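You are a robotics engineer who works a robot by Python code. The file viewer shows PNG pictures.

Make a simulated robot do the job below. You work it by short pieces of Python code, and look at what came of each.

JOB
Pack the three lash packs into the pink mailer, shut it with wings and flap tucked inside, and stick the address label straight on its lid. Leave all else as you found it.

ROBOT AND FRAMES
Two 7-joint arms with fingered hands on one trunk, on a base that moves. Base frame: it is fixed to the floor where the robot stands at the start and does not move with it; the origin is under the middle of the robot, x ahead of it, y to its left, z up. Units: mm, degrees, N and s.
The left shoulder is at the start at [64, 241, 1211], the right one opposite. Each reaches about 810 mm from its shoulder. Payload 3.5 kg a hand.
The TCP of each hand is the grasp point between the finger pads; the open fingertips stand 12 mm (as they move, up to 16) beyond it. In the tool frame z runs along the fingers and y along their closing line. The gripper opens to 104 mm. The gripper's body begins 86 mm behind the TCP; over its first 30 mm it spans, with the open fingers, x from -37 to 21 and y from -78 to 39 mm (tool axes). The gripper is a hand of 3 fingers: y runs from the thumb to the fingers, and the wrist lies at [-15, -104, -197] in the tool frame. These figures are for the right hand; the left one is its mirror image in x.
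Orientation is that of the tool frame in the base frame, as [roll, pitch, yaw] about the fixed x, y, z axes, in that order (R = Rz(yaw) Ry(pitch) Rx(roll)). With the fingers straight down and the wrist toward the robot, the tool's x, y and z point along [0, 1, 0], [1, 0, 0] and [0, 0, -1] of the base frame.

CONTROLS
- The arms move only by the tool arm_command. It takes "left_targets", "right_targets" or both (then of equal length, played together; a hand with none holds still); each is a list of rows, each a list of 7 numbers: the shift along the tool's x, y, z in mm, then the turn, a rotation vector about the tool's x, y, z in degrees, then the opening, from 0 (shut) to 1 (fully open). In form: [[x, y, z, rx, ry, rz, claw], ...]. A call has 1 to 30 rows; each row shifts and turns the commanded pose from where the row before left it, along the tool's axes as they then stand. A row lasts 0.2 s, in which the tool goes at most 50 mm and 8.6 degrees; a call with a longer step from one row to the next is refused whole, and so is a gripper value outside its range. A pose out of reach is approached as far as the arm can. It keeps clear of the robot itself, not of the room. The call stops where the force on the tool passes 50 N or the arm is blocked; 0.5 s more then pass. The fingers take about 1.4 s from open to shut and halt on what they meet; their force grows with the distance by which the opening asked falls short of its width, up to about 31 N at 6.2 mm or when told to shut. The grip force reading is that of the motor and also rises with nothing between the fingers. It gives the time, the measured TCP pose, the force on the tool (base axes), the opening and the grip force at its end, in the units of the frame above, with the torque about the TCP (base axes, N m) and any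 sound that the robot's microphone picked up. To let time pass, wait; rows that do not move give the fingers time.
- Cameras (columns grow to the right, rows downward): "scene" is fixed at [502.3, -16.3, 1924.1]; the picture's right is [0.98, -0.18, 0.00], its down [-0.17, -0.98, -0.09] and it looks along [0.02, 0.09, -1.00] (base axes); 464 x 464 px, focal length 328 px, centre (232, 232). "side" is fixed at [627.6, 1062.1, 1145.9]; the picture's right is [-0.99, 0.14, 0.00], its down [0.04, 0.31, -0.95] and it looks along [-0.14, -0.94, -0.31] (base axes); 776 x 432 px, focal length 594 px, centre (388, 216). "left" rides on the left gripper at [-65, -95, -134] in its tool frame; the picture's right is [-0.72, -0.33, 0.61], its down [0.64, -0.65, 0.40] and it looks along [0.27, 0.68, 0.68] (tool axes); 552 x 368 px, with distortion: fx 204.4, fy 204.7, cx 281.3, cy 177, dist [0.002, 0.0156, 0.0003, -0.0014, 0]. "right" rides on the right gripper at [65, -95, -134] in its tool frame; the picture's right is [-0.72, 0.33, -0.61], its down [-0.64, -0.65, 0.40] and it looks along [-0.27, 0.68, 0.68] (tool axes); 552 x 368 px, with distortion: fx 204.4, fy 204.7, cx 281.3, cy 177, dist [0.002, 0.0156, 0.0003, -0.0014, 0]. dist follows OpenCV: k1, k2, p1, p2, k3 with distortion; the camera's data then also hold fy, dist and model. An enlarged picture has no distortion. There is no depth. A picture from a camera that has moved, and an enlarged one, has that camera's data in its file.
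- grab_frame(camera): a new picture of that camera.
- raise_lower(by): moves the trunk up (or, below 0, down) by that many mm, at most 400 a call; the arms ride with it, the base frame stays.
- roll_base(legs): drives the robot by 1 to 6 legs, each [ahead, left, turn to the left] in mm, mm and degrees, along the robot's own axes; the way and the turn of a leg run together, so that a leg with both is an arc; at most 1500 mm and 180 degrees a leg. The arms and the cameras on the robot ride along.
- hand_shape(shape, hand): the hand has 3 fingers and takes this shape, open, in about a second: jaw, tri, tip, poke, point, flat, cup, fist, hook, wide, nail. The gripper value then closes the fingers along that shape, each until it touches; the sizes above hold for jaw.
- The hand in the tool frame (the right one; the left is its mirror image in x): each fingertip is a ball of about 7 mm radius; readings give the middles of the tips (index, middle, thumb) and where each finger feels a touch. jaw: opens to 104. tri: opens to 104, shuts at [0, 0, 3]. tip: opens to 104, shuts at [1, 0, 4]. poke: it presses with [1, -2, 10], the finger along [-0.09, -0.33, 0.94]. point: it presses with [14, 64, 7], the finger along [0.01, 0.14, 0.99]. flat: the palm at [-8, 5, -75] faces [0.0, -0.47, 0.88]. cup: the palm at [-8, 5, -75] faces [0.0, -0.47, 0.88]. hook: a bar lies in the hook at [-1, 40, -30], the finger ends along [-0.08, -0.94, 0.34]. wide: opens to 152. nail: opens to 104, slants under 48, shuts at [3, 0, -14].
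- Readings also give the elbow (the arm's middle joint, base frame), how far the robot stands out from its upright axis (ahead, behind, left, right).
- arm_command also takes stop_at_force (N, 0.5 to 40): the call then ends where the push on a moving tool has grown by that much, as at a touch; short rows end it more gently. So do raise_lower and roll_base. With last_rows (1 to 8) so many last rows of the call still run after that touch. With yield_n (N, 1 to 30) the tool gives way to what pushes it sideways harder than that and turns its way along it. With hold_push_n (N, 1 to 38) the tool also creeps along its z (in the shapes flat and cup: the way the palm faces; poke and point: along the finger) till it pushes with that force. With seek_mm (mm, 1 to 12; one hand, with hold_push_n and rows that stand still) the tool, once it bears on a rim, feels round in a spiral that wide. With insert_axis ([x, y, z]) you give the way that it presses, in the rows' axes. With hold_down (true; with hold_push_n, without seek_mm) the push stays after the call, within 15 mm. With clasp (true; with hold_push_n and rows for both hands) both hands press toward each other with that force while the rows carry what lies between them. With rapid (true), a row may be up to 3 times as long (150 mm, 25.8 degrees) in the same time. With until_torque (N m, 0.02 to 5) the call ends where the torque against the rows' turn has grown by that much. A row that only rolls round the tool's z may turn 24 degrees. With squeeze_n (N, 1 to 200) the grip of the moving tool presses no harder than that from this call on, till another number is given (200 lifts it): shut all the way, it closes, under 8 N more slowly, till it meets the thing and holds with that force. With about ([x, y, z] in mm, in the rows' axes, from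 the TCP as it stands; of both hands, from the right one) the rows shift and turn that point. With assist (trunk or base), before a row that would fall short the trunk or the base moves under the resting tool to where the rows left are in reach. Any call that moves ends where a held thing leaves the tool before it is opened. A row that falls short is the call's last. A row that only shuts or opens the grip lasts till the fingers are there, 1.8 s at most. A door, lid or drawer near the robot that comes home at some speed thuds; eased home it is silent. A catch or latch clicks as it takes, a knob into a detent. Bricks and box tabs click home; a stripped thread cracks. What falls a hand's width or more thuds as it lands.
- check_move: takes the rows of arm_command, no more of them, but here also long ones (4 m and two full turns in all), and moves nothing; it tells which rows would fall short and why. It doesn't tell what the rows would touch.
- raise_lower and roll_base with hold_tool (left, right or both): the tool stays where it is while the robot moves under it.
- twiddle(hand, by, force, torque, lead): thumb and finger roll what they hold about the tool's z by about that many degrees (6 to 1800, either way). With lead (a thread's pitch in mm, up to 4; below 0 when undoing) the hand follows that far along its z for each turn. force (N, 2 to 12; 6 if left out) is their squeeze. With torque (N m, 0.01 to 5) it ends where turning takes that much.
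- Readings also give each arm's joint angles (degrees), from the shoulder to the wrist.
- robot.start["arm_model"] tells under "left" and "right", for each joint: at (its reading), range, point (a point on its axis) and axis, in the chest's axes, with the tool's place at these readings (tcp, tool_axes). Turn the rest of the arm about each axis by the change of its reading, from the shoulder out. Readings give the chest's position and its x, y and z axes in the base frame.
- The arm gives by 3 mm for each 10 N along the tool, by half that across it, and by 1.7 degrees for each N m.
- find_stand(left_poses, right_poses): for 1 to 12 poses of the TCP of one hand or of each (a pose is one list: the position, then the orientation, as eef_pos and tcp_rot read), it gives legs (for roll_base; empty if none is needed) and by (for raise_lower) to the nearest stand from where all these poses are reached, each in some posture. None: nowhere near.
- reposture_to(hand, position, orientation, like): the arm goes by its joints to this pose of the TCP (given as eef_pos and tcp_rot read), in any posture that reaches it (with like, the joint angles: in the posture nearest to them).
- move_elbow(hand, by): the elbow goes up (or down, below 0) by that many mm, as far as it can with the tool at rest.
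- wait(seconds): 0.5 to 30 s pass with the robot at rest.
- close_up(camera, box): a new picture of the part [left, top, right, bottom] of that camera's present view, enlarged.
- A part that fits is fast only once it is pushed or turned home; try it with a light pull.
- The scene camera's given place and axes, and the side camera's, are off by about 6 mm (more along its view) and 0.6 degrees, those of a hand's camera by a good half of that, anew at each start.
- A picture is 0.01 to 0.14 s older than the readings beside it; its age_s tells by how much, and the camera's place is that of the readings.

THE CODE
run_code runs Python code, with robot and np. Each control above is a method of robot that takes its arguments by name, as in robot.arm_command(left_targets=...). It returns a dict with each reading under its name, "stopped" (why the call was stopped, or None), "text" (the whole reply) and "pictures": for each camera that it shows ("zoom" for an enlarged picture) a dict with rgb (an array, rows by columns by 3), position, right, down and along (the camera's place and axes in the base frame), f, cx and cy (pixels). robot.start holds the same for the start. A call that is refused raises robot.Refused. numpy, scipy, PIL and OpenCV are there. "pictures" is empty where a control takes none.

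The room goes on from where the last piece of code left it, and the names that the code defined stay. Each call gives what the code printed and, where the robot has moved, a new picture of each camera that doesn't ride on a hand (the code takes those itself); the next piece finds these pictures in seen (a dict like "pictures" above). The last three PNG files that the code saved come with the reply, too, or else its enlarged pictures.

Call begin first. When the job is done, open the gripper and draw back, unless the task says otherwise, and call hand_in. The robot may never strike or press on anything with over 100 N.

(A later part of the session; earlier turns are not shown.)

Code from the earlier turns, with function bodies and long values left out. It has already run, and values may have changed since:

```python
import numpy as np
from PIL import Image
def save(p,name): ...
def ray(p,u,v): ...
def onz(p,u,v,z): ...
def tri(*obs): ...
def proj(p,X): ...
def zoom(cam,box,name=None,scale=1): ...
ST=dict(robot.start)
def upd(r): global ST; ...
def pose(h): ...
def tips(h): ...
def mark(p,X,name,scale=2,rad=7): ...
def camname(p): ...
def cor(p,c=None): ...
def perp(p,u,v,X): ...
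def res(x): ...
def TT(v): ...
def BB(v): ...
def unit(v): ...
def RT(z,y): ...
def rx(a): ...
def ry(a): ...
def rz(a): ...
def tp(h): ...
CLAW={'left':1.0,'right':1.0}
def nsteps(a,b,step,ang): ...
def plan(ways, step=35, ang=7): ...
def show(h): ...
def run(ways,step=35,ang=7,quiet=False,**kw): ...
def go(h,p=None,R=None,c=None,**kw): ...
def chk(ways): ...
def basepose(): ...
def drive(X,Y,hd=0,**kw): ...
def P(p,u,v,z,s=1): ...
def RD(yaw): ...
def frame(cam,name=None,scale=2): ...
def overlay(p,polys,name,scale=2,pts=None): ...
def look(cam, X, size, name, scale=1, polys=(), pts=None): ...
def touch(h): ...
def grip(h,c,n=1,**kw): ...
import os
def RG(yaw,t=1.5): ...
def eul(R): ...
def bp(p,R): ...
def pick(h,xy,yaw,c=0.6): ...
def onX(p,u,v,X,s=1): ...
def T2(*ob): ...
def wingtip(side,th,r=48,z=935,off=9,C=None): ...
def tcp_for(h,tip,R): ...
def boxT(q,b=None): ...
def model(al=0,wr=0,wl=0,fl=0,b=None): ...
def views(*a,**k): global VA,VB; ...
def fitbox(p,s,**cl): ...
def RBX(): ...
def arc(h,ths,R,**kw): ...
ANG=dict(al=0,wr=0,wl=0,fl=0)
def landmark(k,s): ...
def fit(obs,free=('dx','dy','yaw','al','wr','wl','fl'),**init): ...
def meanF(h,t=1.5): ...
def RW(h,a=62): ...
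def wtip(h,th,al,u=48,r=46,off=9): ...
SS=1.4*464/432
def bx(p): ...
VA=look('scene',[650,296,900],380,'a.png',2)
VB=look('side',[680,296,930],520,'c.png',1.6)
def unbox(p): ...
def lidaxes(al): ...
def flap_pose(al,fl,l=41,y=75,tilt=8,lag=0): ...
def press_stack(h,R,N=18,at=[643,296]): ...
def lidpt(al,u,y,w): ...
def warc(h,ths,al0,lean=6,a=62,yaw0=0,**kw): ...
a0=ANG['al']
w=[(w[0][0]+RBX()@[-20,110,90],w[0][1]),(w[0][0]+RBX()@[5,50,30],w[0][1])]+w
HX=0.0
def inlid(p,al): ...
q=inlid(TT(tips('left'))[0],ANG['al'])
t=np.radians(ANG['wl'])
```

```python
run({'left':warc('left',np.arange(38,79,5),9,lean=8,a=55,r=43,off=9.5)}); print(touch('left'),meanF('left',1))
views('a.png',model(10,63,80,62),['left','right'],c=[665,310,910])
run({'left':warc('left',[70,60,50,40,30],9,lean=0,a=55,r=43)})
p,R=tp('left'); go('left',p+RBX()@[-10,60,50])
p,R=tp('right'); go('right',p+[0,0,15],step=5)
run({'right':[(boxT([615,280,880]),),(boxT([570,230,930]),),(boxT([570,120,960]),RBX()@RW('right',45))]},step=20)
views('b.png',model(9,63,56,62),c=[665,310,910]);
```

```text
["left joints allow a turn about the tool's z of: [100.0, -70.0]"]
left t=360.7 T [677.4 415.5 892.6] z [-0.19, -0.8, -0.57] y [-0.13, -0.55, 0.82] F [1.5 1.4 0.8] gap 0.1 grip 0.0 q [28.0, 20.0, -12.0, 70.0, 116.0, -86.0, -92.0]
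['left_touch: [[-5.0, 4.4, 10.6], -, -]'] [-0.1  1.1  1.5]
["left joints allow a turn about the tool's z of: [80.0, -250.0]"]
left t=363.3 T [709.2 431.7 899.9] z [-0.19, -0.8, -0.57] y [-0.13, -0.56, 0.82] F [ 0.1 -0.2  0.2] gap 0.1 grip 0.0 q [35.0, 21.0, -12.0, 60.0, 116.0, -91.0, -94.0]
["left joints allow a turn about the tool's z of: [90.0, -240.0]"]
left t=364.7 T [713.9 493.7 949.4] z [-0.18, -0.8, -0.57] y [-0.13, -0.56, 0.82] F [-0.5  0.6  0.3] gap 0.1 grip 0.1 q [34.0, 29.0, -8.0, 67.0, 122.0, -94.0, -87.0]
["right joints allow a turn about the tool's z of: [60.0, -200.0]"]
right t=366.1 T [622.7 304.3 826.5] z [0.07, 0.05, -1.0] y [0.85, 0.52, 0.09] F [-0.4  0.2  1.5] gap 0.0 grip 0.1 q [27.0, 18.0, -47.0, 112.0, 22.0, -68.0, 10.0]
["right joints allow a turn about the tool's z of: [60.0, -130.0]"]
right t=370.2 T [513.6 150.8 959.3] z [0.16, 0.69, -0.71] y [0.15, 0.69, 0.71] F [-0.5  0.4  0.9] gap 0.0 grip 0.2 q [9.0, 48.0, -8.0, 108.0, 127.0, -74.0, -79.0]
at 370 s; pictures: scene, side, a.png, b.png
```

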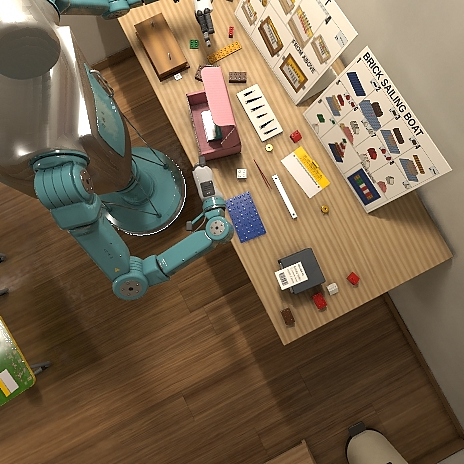

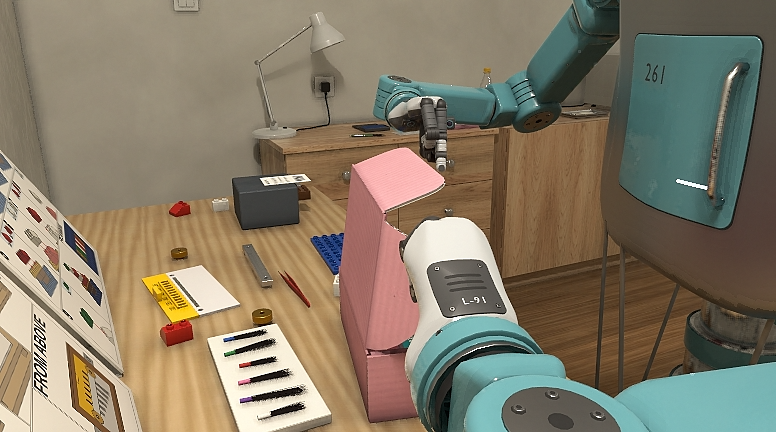

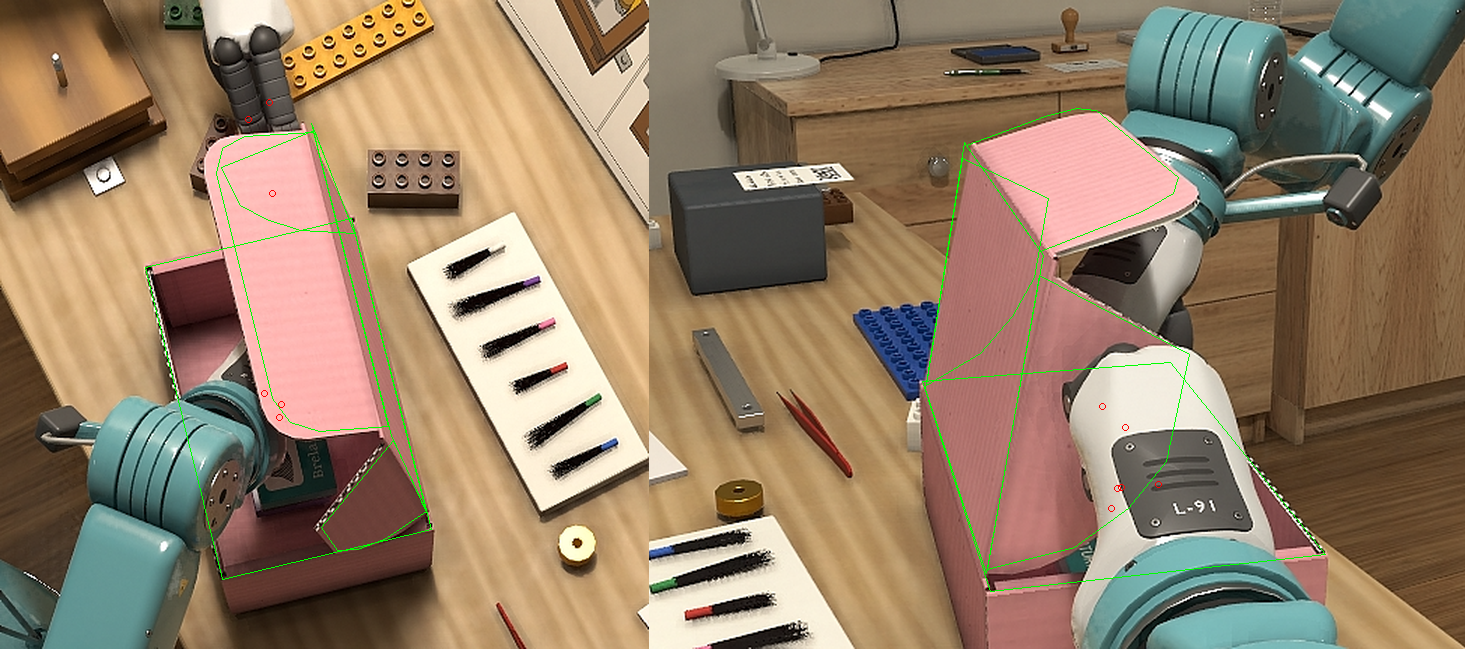

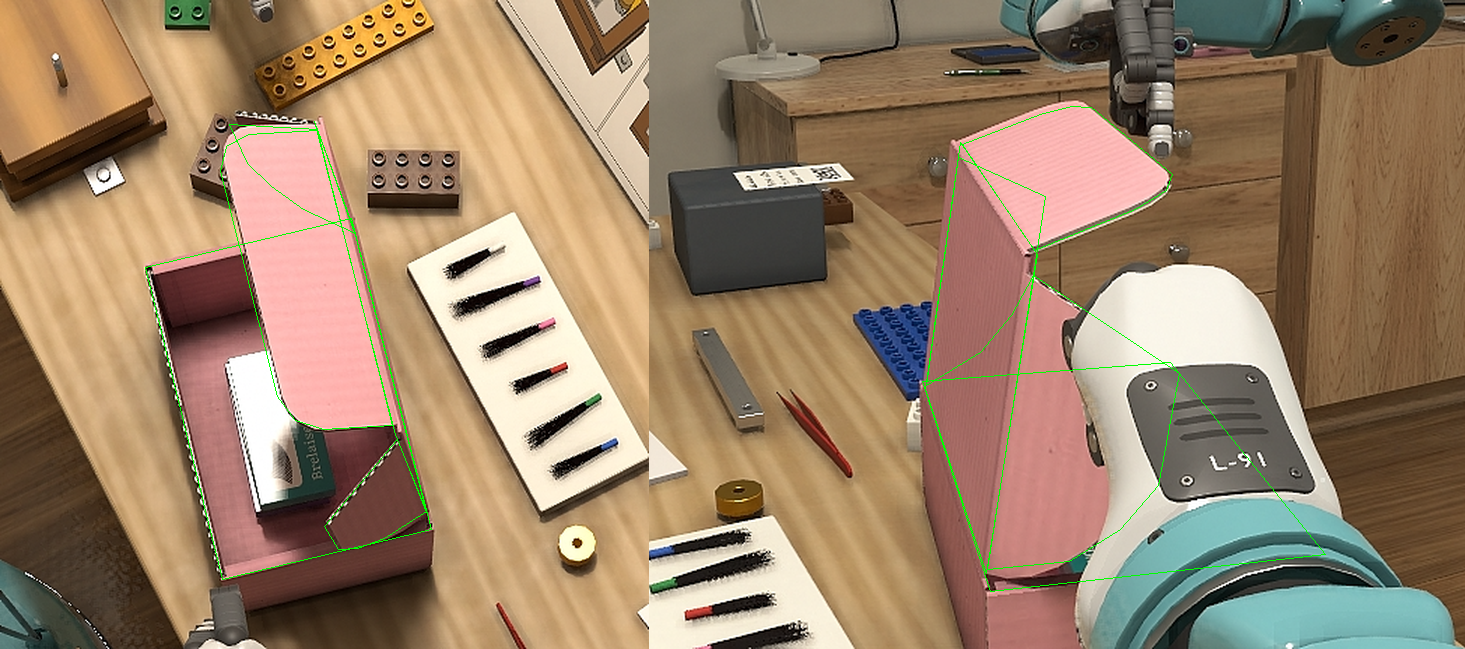

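```python
fit([(VA,1.4,dict(FL=(147,268),FR=(222,577),BR=(433,530),LCr=(398,430),WRt=(327,522),LCl=(320,121),WLt=(237,114))),(VB,SS,dict(LCl=(1030-449,252),LCr=(954-449,144),BL=(990-449,592),FTr=(1082-449,101)))],al=8,wl=50)
p,R=tp('right'); go('right',boxT([640,60,980]),RBX()@RW('right',50))
for h in('left','right'):
    upd(robot.hand_shape(shape='tri',hand=h)); CLAW[h]=1
run({'left':[(None,None,0.52)],'right':[(None,None,0.52)]}); upd(robot.wait(seconds=1))
print(ST['left_fingertips'],ST['right_fingertips'])
TH=np.array([0,-35,3.0])
def vblock(h,al,th,u=98,r=41,off=9,out=0,beta=45):
    s=-1 if h=='right' else 1; U,N=lidaxes(al); Yo=np.array([0,s,0.]); b=np.radians(beta)
    ty=N*np.sin(b)-Yo*np.cos(b); tz=-N*np.cos(b)-Yo*np.sin(b)
    R=RBX()@RT(tz,ty); thumb=wtip(h,th,al,u,r,off)
    return thumb-R@TH+out*(RBX()@unit(Yo+0.3*N)),R
a0=ANG['al']
for al in (a0,56):
    for h in('left','right'):
        p,R=vblock(h,al,92); print(h,al,p,'fingers in lid frame',inlid(p+R@[0,35,4],al),'wrist',p+R@[15 if h=='left' else -15,-104,-197])
r=chk({'left':[vblock('left',a0,42,out=50),vblock('left',a0,42),vblock('left',a0,92),vblock('left',30,92),vblock('left',58,92)],
       'right':[vblock('right',a0,55,out=50),vblock('right',a0,55),vblock('right',a0,92),vblock('right',30,92),vblock('right',58,92)]})
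```

```text
{'dx': -17.1, 'dy': 9.9, 'yaw': -13.2, 'al': 8.1, 'wr': 63.9, 'wl': 51.6, 'fl': 60.3} res [1.5 1.2 1.1 1.1 1.3 0.5 1.1 1.1 0.9 0.8 0.2]
["right joints allow a turn about the tool's z of: [80.0, -100.0]"]
right t=371.3 T [570.7  77.7 980.5] z [0.17, 0.75, -0.64] y [0.15, 0.62, 0.77] F [-0.3 -0.4  0.2] gap 0.0 grip 0.1 q [26.0, 44.0, -10.0, 83.0, 132.0, -88.0, -82.0]
["left joints allow a turn about the tool's z of: [90.0, -240.0]", "right joints allow a turn about the tool's z of: [80.0, -100.0]"]
left t=375.2 T [714.6 492.9 950.3] z [-0.18, -0.8, -0.57] y [-0.13, -0.56, 0.82] F [ 0.6 -0.2  0.2] gap 53.5 grip 0.1 q [34.0, 29.0, -8.0, 67.0, 122.0, -94.0, -87.0]
right t=375.2 T [570.6  77.8 980.3] z [0.17, 0.75, -0.64] y [0.15, 0.63, 0.76] F [-0.9  0.6  0.2] gap 52.8 grip 0.1 q [26.0, 44.0, -10.0, 83.0, 132.0, -88.0, -82.0]
[[-8.5, 33.8, 3.7], [9.8, 34.3, 4.0], [-0.3, -34.8, 2.5]] [[8.6, 34.0, 3.9], [-9.6, 34.0, 4.1], [-0.1, -34.9, 3.3]]
left 8.06163559412402 [690.4 375.9 948. ] fingers in lid frame [98.  53.9 -7.5] wrist [804.3 567.8 942.4]
right 8.06163559412402 [653.3 217.3 948. ] fingers in lid frame [ 98.  -53.9  -7.5] wrist [670.3  -5.3 942.4]
left 56 [630.7 389.8 895.8] fingers in lid frame [98.  53.9 -7.5] wrist [727.1 585.9 942. ]
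right 56 [593.6 231.2 895.8] fingers in lid frame [ 98.  -53.9  -7.5] wrist [593.1  12.8 942. ]
left hand would fall short: row 1 (row 1: the arm is stretched; short by 7.0 mm and 8.0 degrees; another posture of the arm reaches the last pose; with assist the robot looks for a place from which the rows are in reach)
left fingertips at the last pose, as now bent (base frame): [[497.0, 526.0, 915.0], [512.0, 527.0, 905.0], [477.0, 574.0, 869.0]]
right fingertips at the last pose, as now bent (base frame): [[504.0, 419.0, 915.0], [520.0, 420.0, 906.0], [489.0, 369.0, 870.0]]
at 376 s; pictures: scene, side
```

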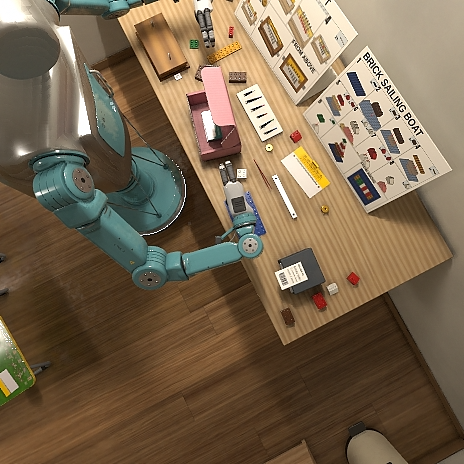

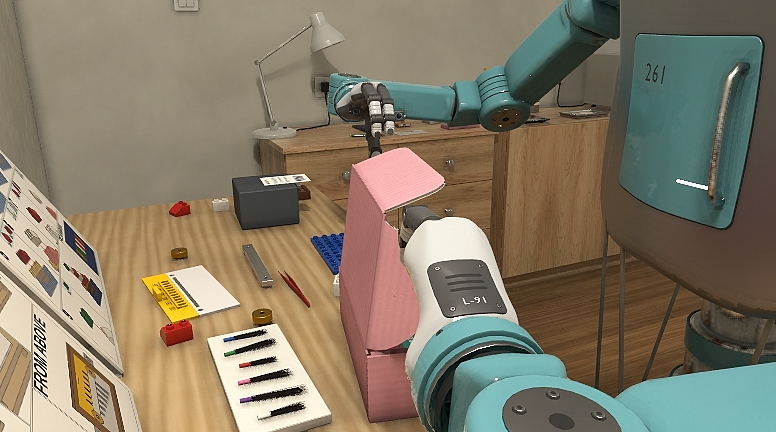

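```python
r=upd(robot.roll_base(legs=[[25,0,0]])); print(basepose(),unbox([*basepose()[0],0]))
_vb=vblock
def vblock(h,al,th,r=40,**k): return _vb(h,al,th,r=r,**k)
w={'left':[vblock('left',a0,45,out=45),vblock('left',a0,45,out=8)],'right':[vblock('right',a0,58,out=45),vblock('right',a0,58,out=8)]}
r=chk({h:w[h]+[vblock(h,a0,92),vblock(h,30,92),vblock(h,58,92)] for h in w}); assert 'every row' in r['text']
# first roll the hands in free air
pl,_=tp('left'); pr,_=tp('right')
run({'left':[(w['left'][0][0]+RBX()@[-10,25,20],w['left'][0][1])],'right':[(w['right'][0][0]+RBX()@[-10,-25,20],w['right'][0][1])]},step=25)
run(w,step=12); print(touch('left'),touch('right'))
views('a.png',model(**ANG),['left','right'],c=[665,310,910]); 
Image.fromarray(np.hstack([frame('left')['rgb'],frame('right')['rgb']])).resize((1656,552),Image.LANCZOS).save('b.png')
```

```text
(array([234.8, 402.7]), np.float64(-13.2)) [240.3 299.9   0. ]
every row is in reach
left fingertips at the last pose, as now bent (base frame): [[497.0, 526.0, 916.0], [513.0, 527.0, 907.0], [477.0, 575.0, 871.0]]
right fingertips at the last pose, as now bent (base frame): [[504.0, 418.0, 916.0], [520.0, 419.0, 906.0], [489.0, 367.0, 870.0]]
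["left joints allow a turn about the tool's z of: [20.0, -110.0]", "right joints allow a turn about the tool's z of: [120.0, -20.0]"]
left t=380.5 T [733.  464.3 972.4] z [-0.84, -0.53, -0.1] y [0.52, -0.85, 0.1] F [-0.6  0.8 -0.4] gap 53.6 grip 0.1 q [49.0, 27.0, -26.0, 47.0, 125.0, -99.0, -15.0]
right t=380.5 T [647.9 128.2 971.4] z [-0.52, 0.85, -0.1] y [0.84, 0.53, 0.1] F [-0.1 -0.1 -1.5] gap 52.8 grip 0.2 q [49.0, 31.0, -36.0, 51.0, 134.0, -94.0, -17.0]
["left joints allow a turn about the tool's z of: [20.0, -110.0]", "right joints allow a turn about the tool's z of: [120.0, -20.0]"]
left t=382.4 T [720.  404.6 952.7] z [-0.84, -0.53, -0.1] y [0.52, -0.85, 0.1] F [-0.9 -0.3  0.2] gap 53.6 grip 0.1 q [47.0, 21.0, -28.0, 48.0, 121.0, -93.0, -16.0]
right t=382.4 T [661.  184.4 950.7] z [-0.52, 0.85, -0.1] y [0.84, 0.53, 0.1] F [ 0.1  0.8 -0.4] gap 52.8 grip 0.0 q [47.0, 26.0, -37.0, 52.0, 130.0, -88.0, -18.0]
[] []
at 382 s; pictures: scene, side, a.png, b.png
```

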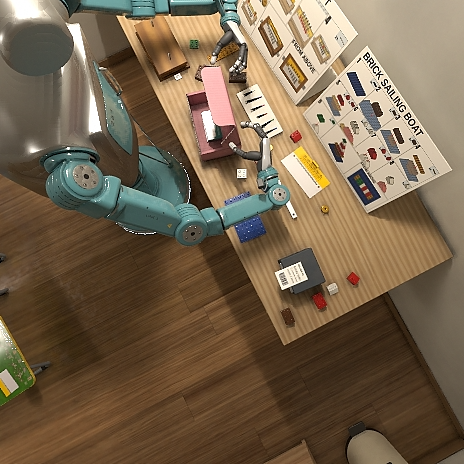

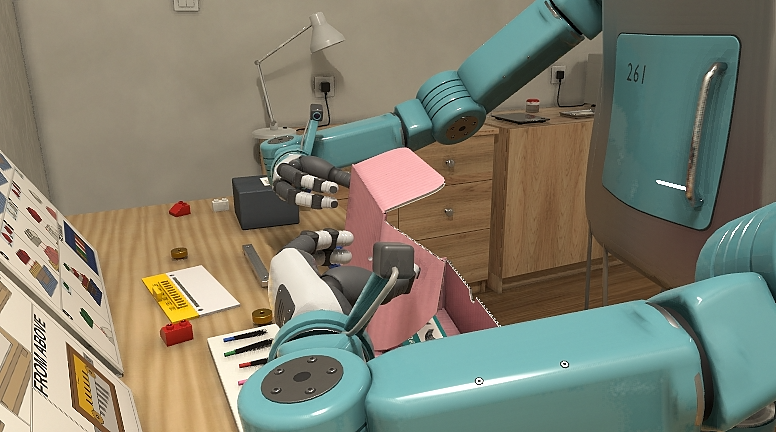

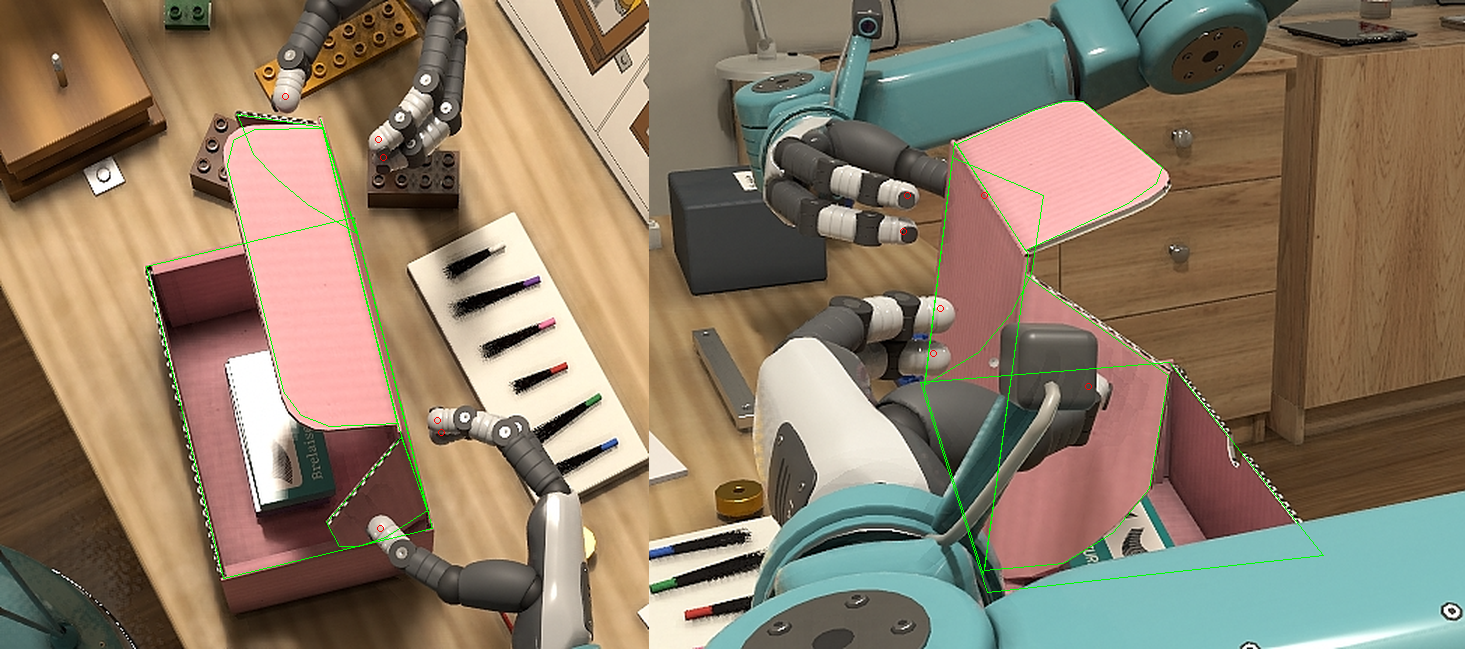

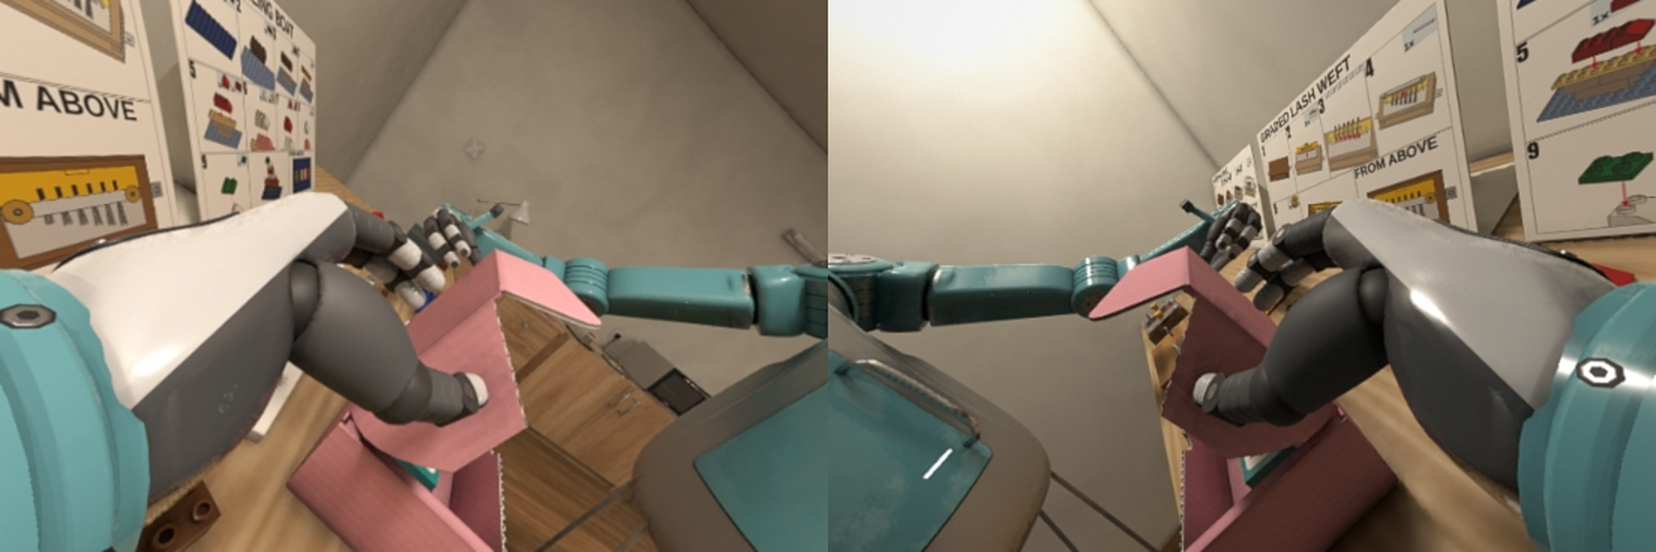

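```python
def hands(name,sc=1.5):
    global FLc,FRc
    FLc,FRc=frame('left'),frame('right')
    im=Image.fromarray(np.hstack([FLc['rgb'],FRc['rgb']])); im.resize((int(im.width*sc),int(im.height*sc)),Image.LANCZOS).save(name)
fr=np.linspace(0,1,10)
run({'left':[vblock('left',a0,47+f*(92-47)) for f in fr],'right':[vblock('right',a0,59+f*(92-59)) for f in fr]}); print(touch('left'),touch('right'))
for h in('left','right'): print(h,[inlid(t,a0) for t in TT(tips(h))])
views('a.png',model(a0,92,92,60),['left','right'],c=[665,310,910]); hands('b.png')
```

```text
["left joints allow a turn about the tool's z of: [30.0, -120.0]", "right joints allow a turn about the tool's z of: [130.0, -30.0]"]
left t=384.8 T [691.7 375.2 946.1] z [-0.84, -0.53, -0.09] y [0.53, -0.85, 0.1] F [0.5 2.1 0. ] gap 53.6 grip 0.1 q [41.0, 20.0, -27.0, 60.0, 120.0, -86.0, -12.0]
right t=384.8 T [653.5 216.8 947.5] z [-0.52, 0.85, -0.1] y [0.84, 0.53, 0.11] F [ 0.  -2.4  0.9] gap 54.4 grip 0.1 q [44.0, 26.0, -39.0, 60.0, 131.0, -82.0, -16.0]
['left_touch: [-, -, [0.6, -30.7, 7.1]]'] ['right_touch: [-, -, [-0.2, -29.5, 8.8]]']
left [array([104.4,  54.7,  -8.3]), array([86.1, 54.1, -8.3]), array([ 96.2, 105.6,  40.6])]
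right [array([106.3, -55.1,  -7. ]), array([ 88.1, -54.8,  -6.9]), array([  97.1, -104.2,   41.2])]
at 385 s; pictures: scene, side, a.png, b.png
```

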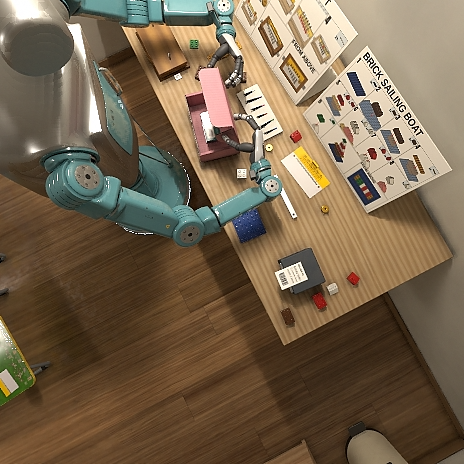

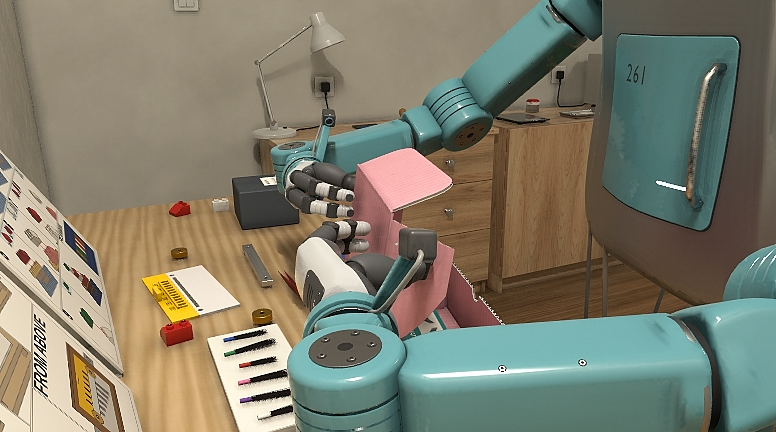

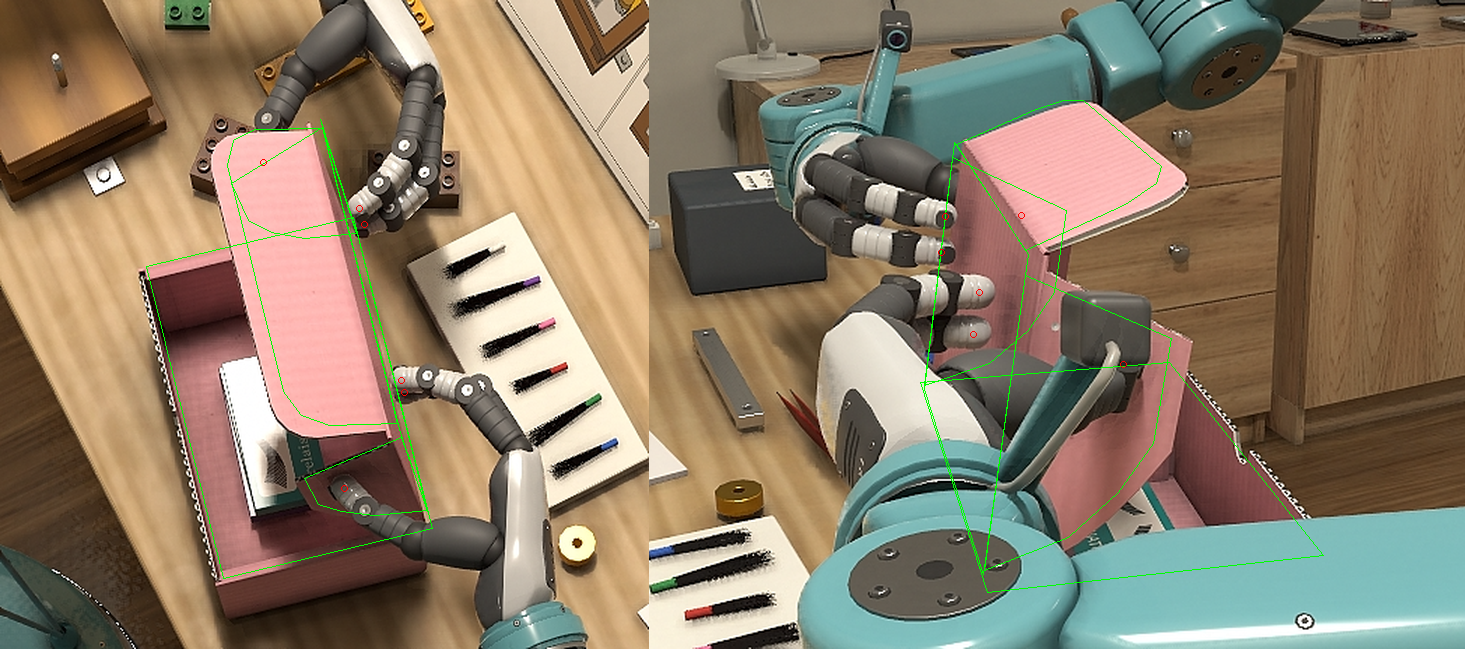

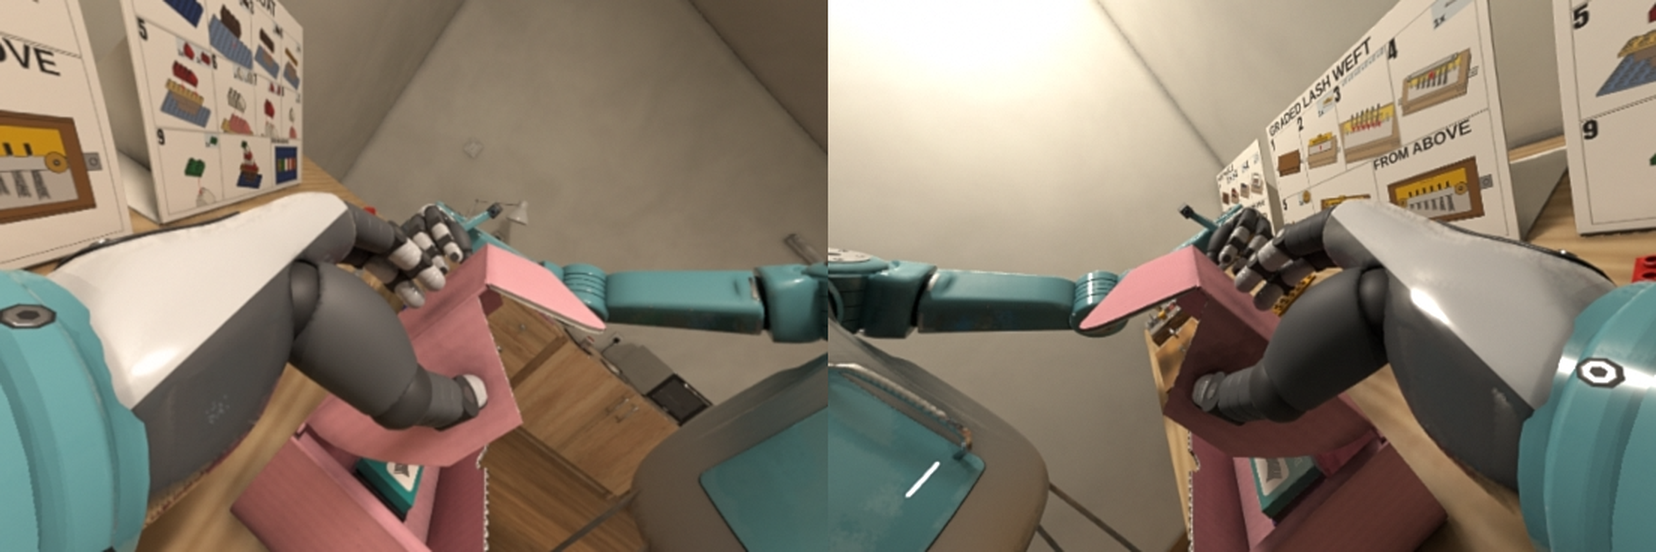

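```python
VA=look('scene',[640,305,880],300,'a.png',2)
VB=look('side',bx([670,380,920]),260,'b.png',1.5)
```

```text
at 385 s; pictures: a.png, b.png
```

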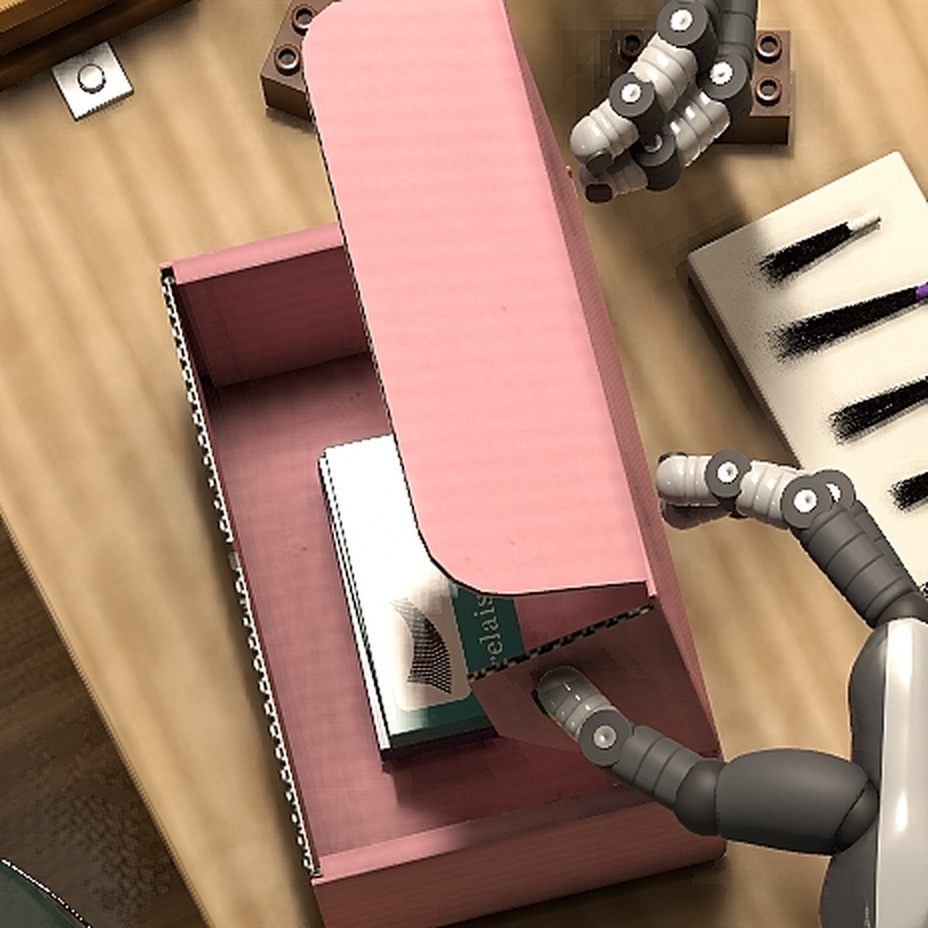

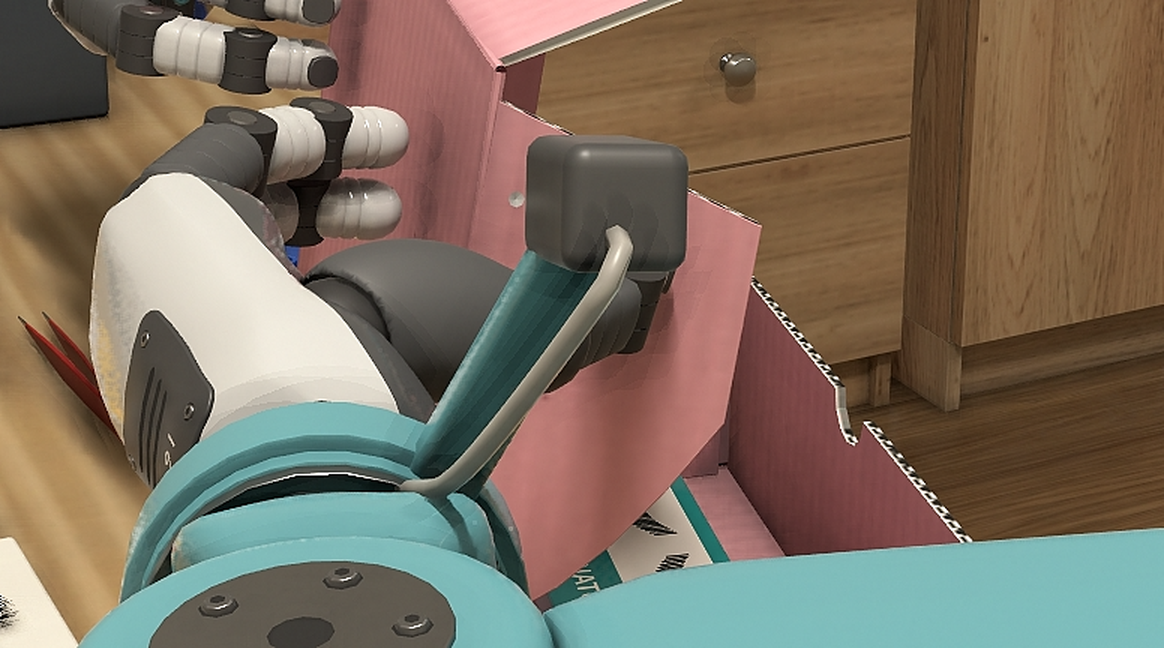

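```python
fit([(VA,2,dict(FL=(160,266),FR=(312,881),BL=(571,167),LCr=(652,597),WRt=(469,678))),(VB,1.5,dict(LCl=(499,67),WLt=(761,227),WLl=(724,424)))],wr=92,wl=90,free=('dx','dy','yaw','al','wr','wl'))
for h in('left','right'): print(h,[inlid(t,ANG['al']) for t in TT(tips(h))])
overlay(VA,model(**ANG),'a.png',2,np.vstack([TT(tips('left')),TT(tips('right'))]))
```

```text
{'dx': -21.8, 'dy': 8.7, 'yaw': -13.1, 'al': 9.0, 'wr': 94.5, 'wl': 84.5, 'fl': 60.3} res [0.5 0.9 1.1 1.1 1.5 0.7 0.7 0.5]
left [array([103.5,  56.9, -14.4]), array([ 85.2,  56.2, -14.1]), array([ 96.2, 107.8,  34.6])]
right [array([105.5, -52.9, -13. ]), array([ 87.3, -52.7, -12.6]), array([  97.1, -101.9,   35.5])]
at 385 s; pictures: a.png
```

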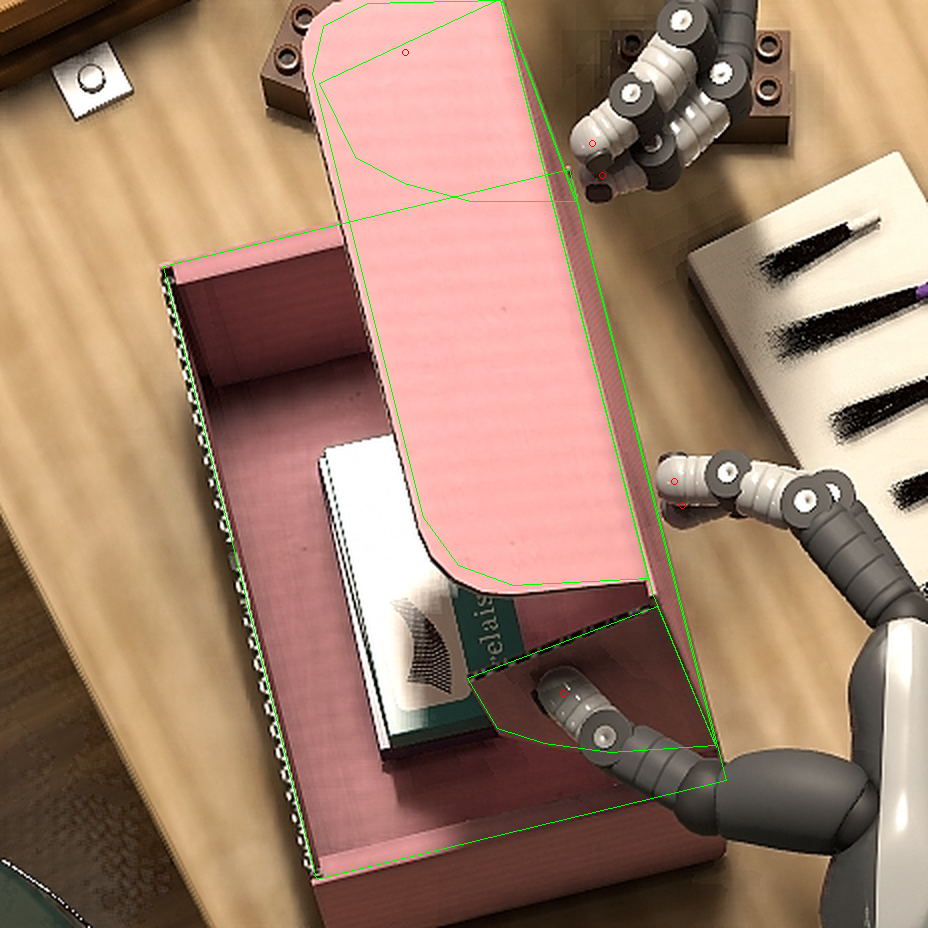

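```python
def swing(pR,da,dy=0,dw=0,al=None):
    p,R=pR; c=boxT([718+HX,296,853]); Q=RBX()@ry(-da)@RBX().T
    return c+Q@(p-c)+RBX()@[0,dy,0],Q@R
L0,R0_=tp('left'),tp('right'); aL=ANG['al']
fr=np.linspace(0,1,8)[1:]
run({'left':[swing(L0,13*f,-5*f) for f in fr],'right':[swing(R0_,13*f,0) for f in fr]}); print(touch('left'),touch('right'))
VA=look('scene',[640,305,880],300,'a.png',2,model(22,94,91,60))
VB=look('side',bx([660,380,900]),260,'b.png',1.5,model(22,94,91,60)); hands('c.png')
```

```text
["left joints allow a turn about the tool's z of: [40.0, -150.0]", "right joints allow a turn about the tool's z of: [150.0, -40.0]"]
left t=387.3 T [671.7 374.8 938. ] z [-0.81, -0.54, -0.25] y [0.48, -0.84, 0.25] F [1.9 0.9 1.6] gap 53.5 grip 0.0 q [37.0, 23.0, -27.0, 69.0, 119.0, -82.0, -21.0]
right t=387.3 T [634.5 221.9 939.4] z [-0.48, 0.84, -0.25] y [0.8, 0.54, 0.26] F [-1.  -1.5  0.4] gap 53.4 grip 0.0 q [39.0, 28.0, -36.0, 69.0, 128.0, -79.0, -25.0]
['left_touch: [-, -, [-0.4, -29.5, 7.5]]'] ['right_touch: [-, -, [0.7, -30.4, 7.8]]']
at 387 s; pictures: scene, side, a.png, b.png, c.png
```

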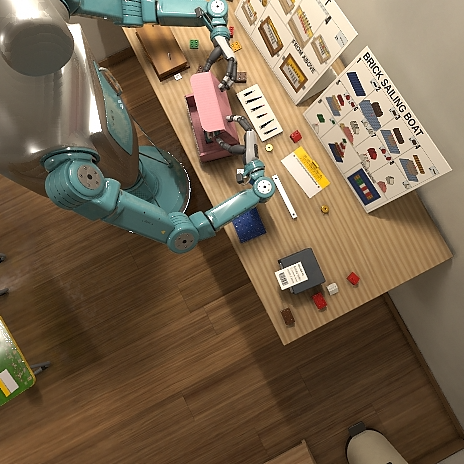

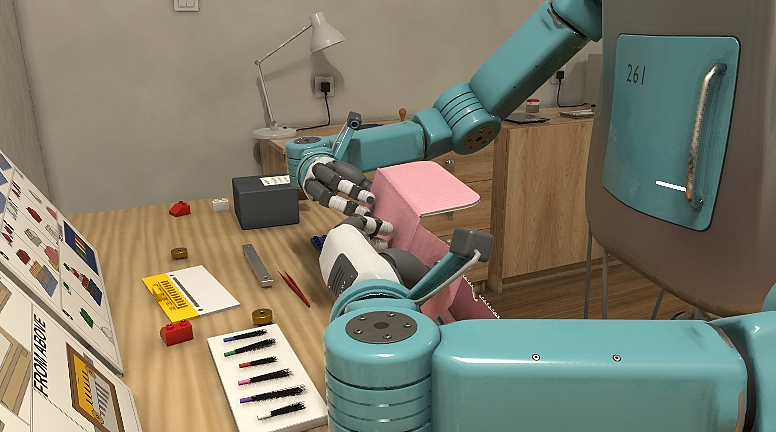

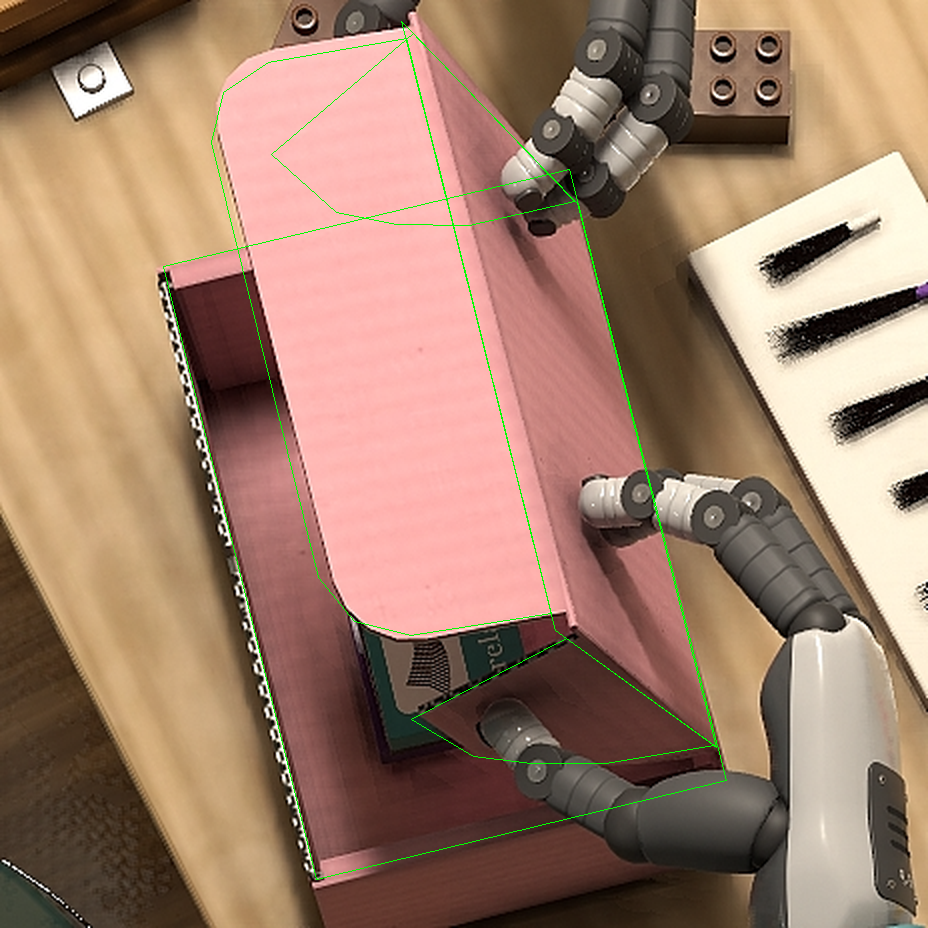

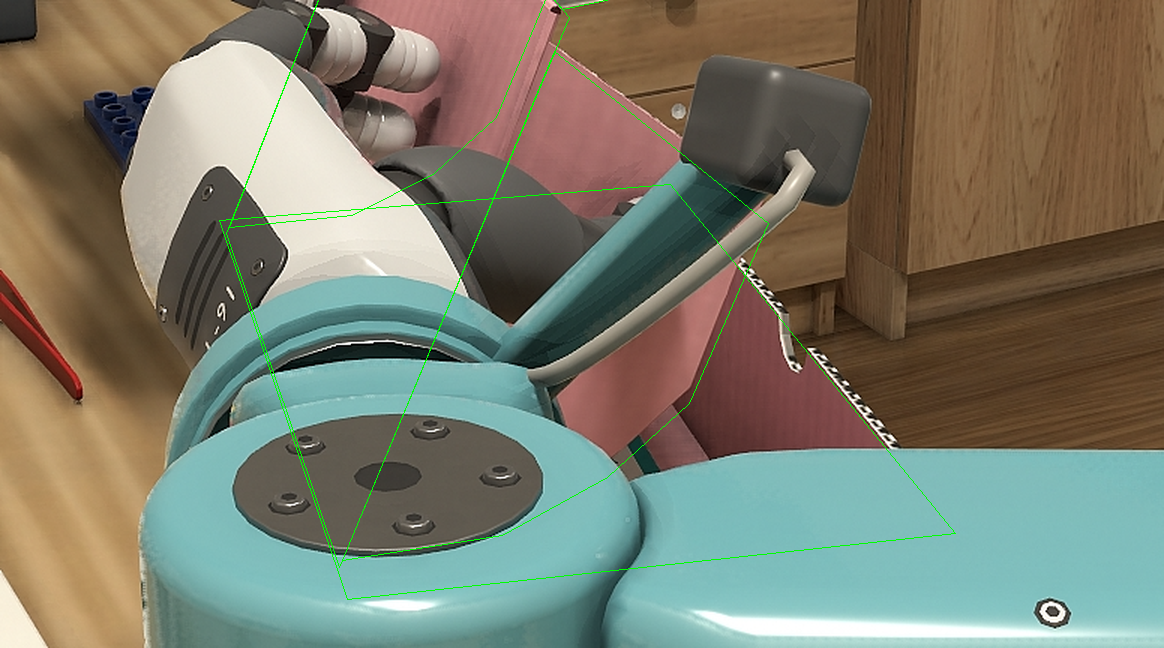

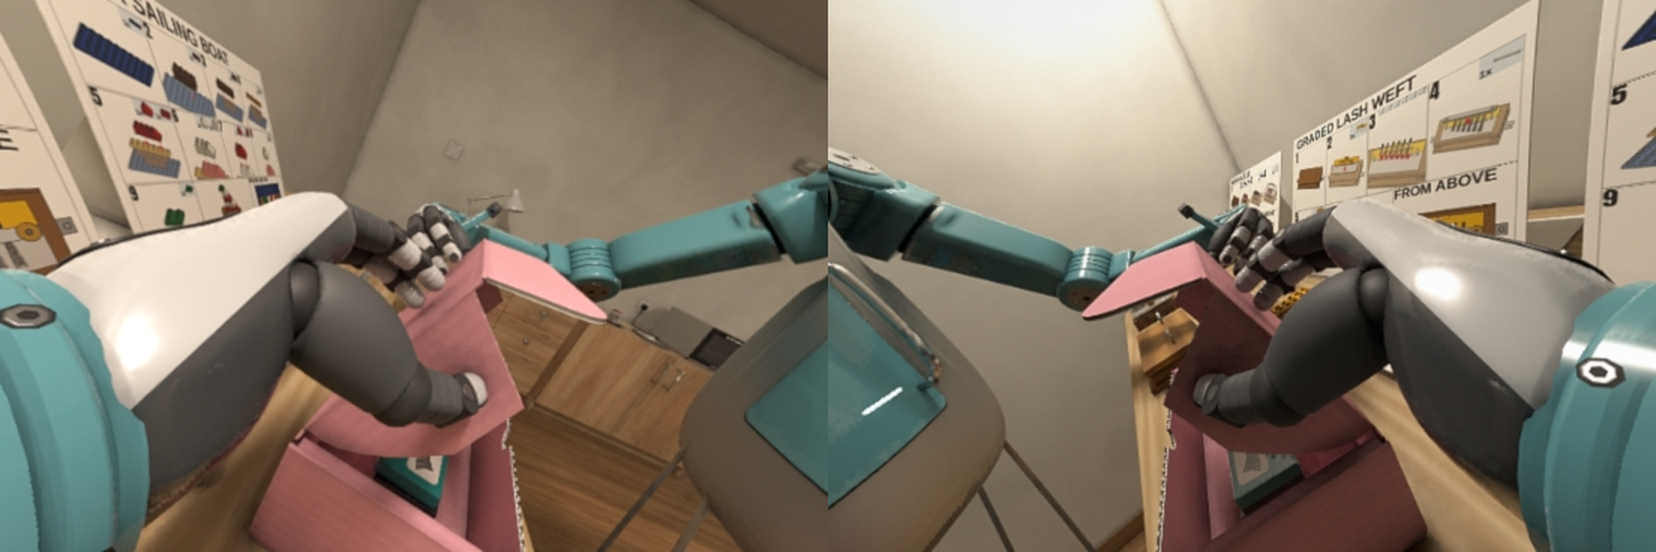

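```python
fit([(VA,2,dict(FL=(158,271),FR=(313,885),LCr=(574,632),WRt=(419,711),LCl=(415,15))),(VB,1.5,dict(LCl=(555,8),WLl=(692,386)))],wr=92,wl=90,al=20,free=('dx','dy','yaw','al','wr','wl'))
for h in('left','right'): print(h,[inlid(t,ANG['al']) for t in TT(tips(h))])
L0,R0_=tp('left'),tp('right')
fr=np.linspace(0,1,10)[1:]
run({'left':[swing(L0,17*f,-1*min(1,3*f)) for f in fr],'right':[swing(R0_,17*f,0) for f in fr]}); print(touch('left'),touch('right'))
VA=look('scene',[630,305,880],300,'a.png',2)
look('left',bx([680,396,860]),170,'t1.png',1.4); look('right',bx([680,196,860]),170,'t2.png',1.4)
Image.fromarray(np.hstack([np.array(Image.open(f)) for f in('t1.png','t2.png')])).save('b.png'); os.remove('t1.png'); os.remove('t2.png')
```

```text
{'dx': -23.0, 'dy': 7.7, 'yaw': -12.7, 'al': 19.6, 'wr': 95.7, 'wl': 91.8, 'fl': 60.3} res [0.6 0.7 2.1 0.9 1.5 1.  0.2]
left [array([102.5,  52.7, -11.8]), array([ 84.2,  52.1, -12.2]), array([ 93.1, 102. ,  35.9])]
right [array([104.9, -51.3, -10. ]), array([ 86.7, -51.1, -10.3]), array([  94.9, -100.1,   38.4])]
["left joints allow a turn about the tool's z of: [50.0, -200.0]", "right joints allow a turn about the tool's z of: [200.0, -50.0]"]
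left t=390.3 T [647.  379.8 924.6] z [-0.7, -0.56, -0.43] y [0.38, -0.82, 0.43] F [0.  1.8 0.1] gap 54.1 grip 0.1 q [30.0, 25.0, -25.0, 80.0, 115.0, -79.0, -34.0]
right t=390.3 T [611.8 225.7 924.2] z [-0.38, 0.82, -0.43] y [0.7, 0.56, 0.44] F [ 0.1 -1.6  1.5] gap 54.7 grip 0.1 q [33.0, 31.0, -33.0, 79.0, 124.0, -75.0, -38.0]
['left_touch: [-, -, [-0.4, -29.4, 6.8]]'] ['right_touch: [[8.8, 29.8, 7.4], -, [-0.2, -29.5, 8.0]]']
at 390 s; pictures: scene, side, a.png, b.png
```

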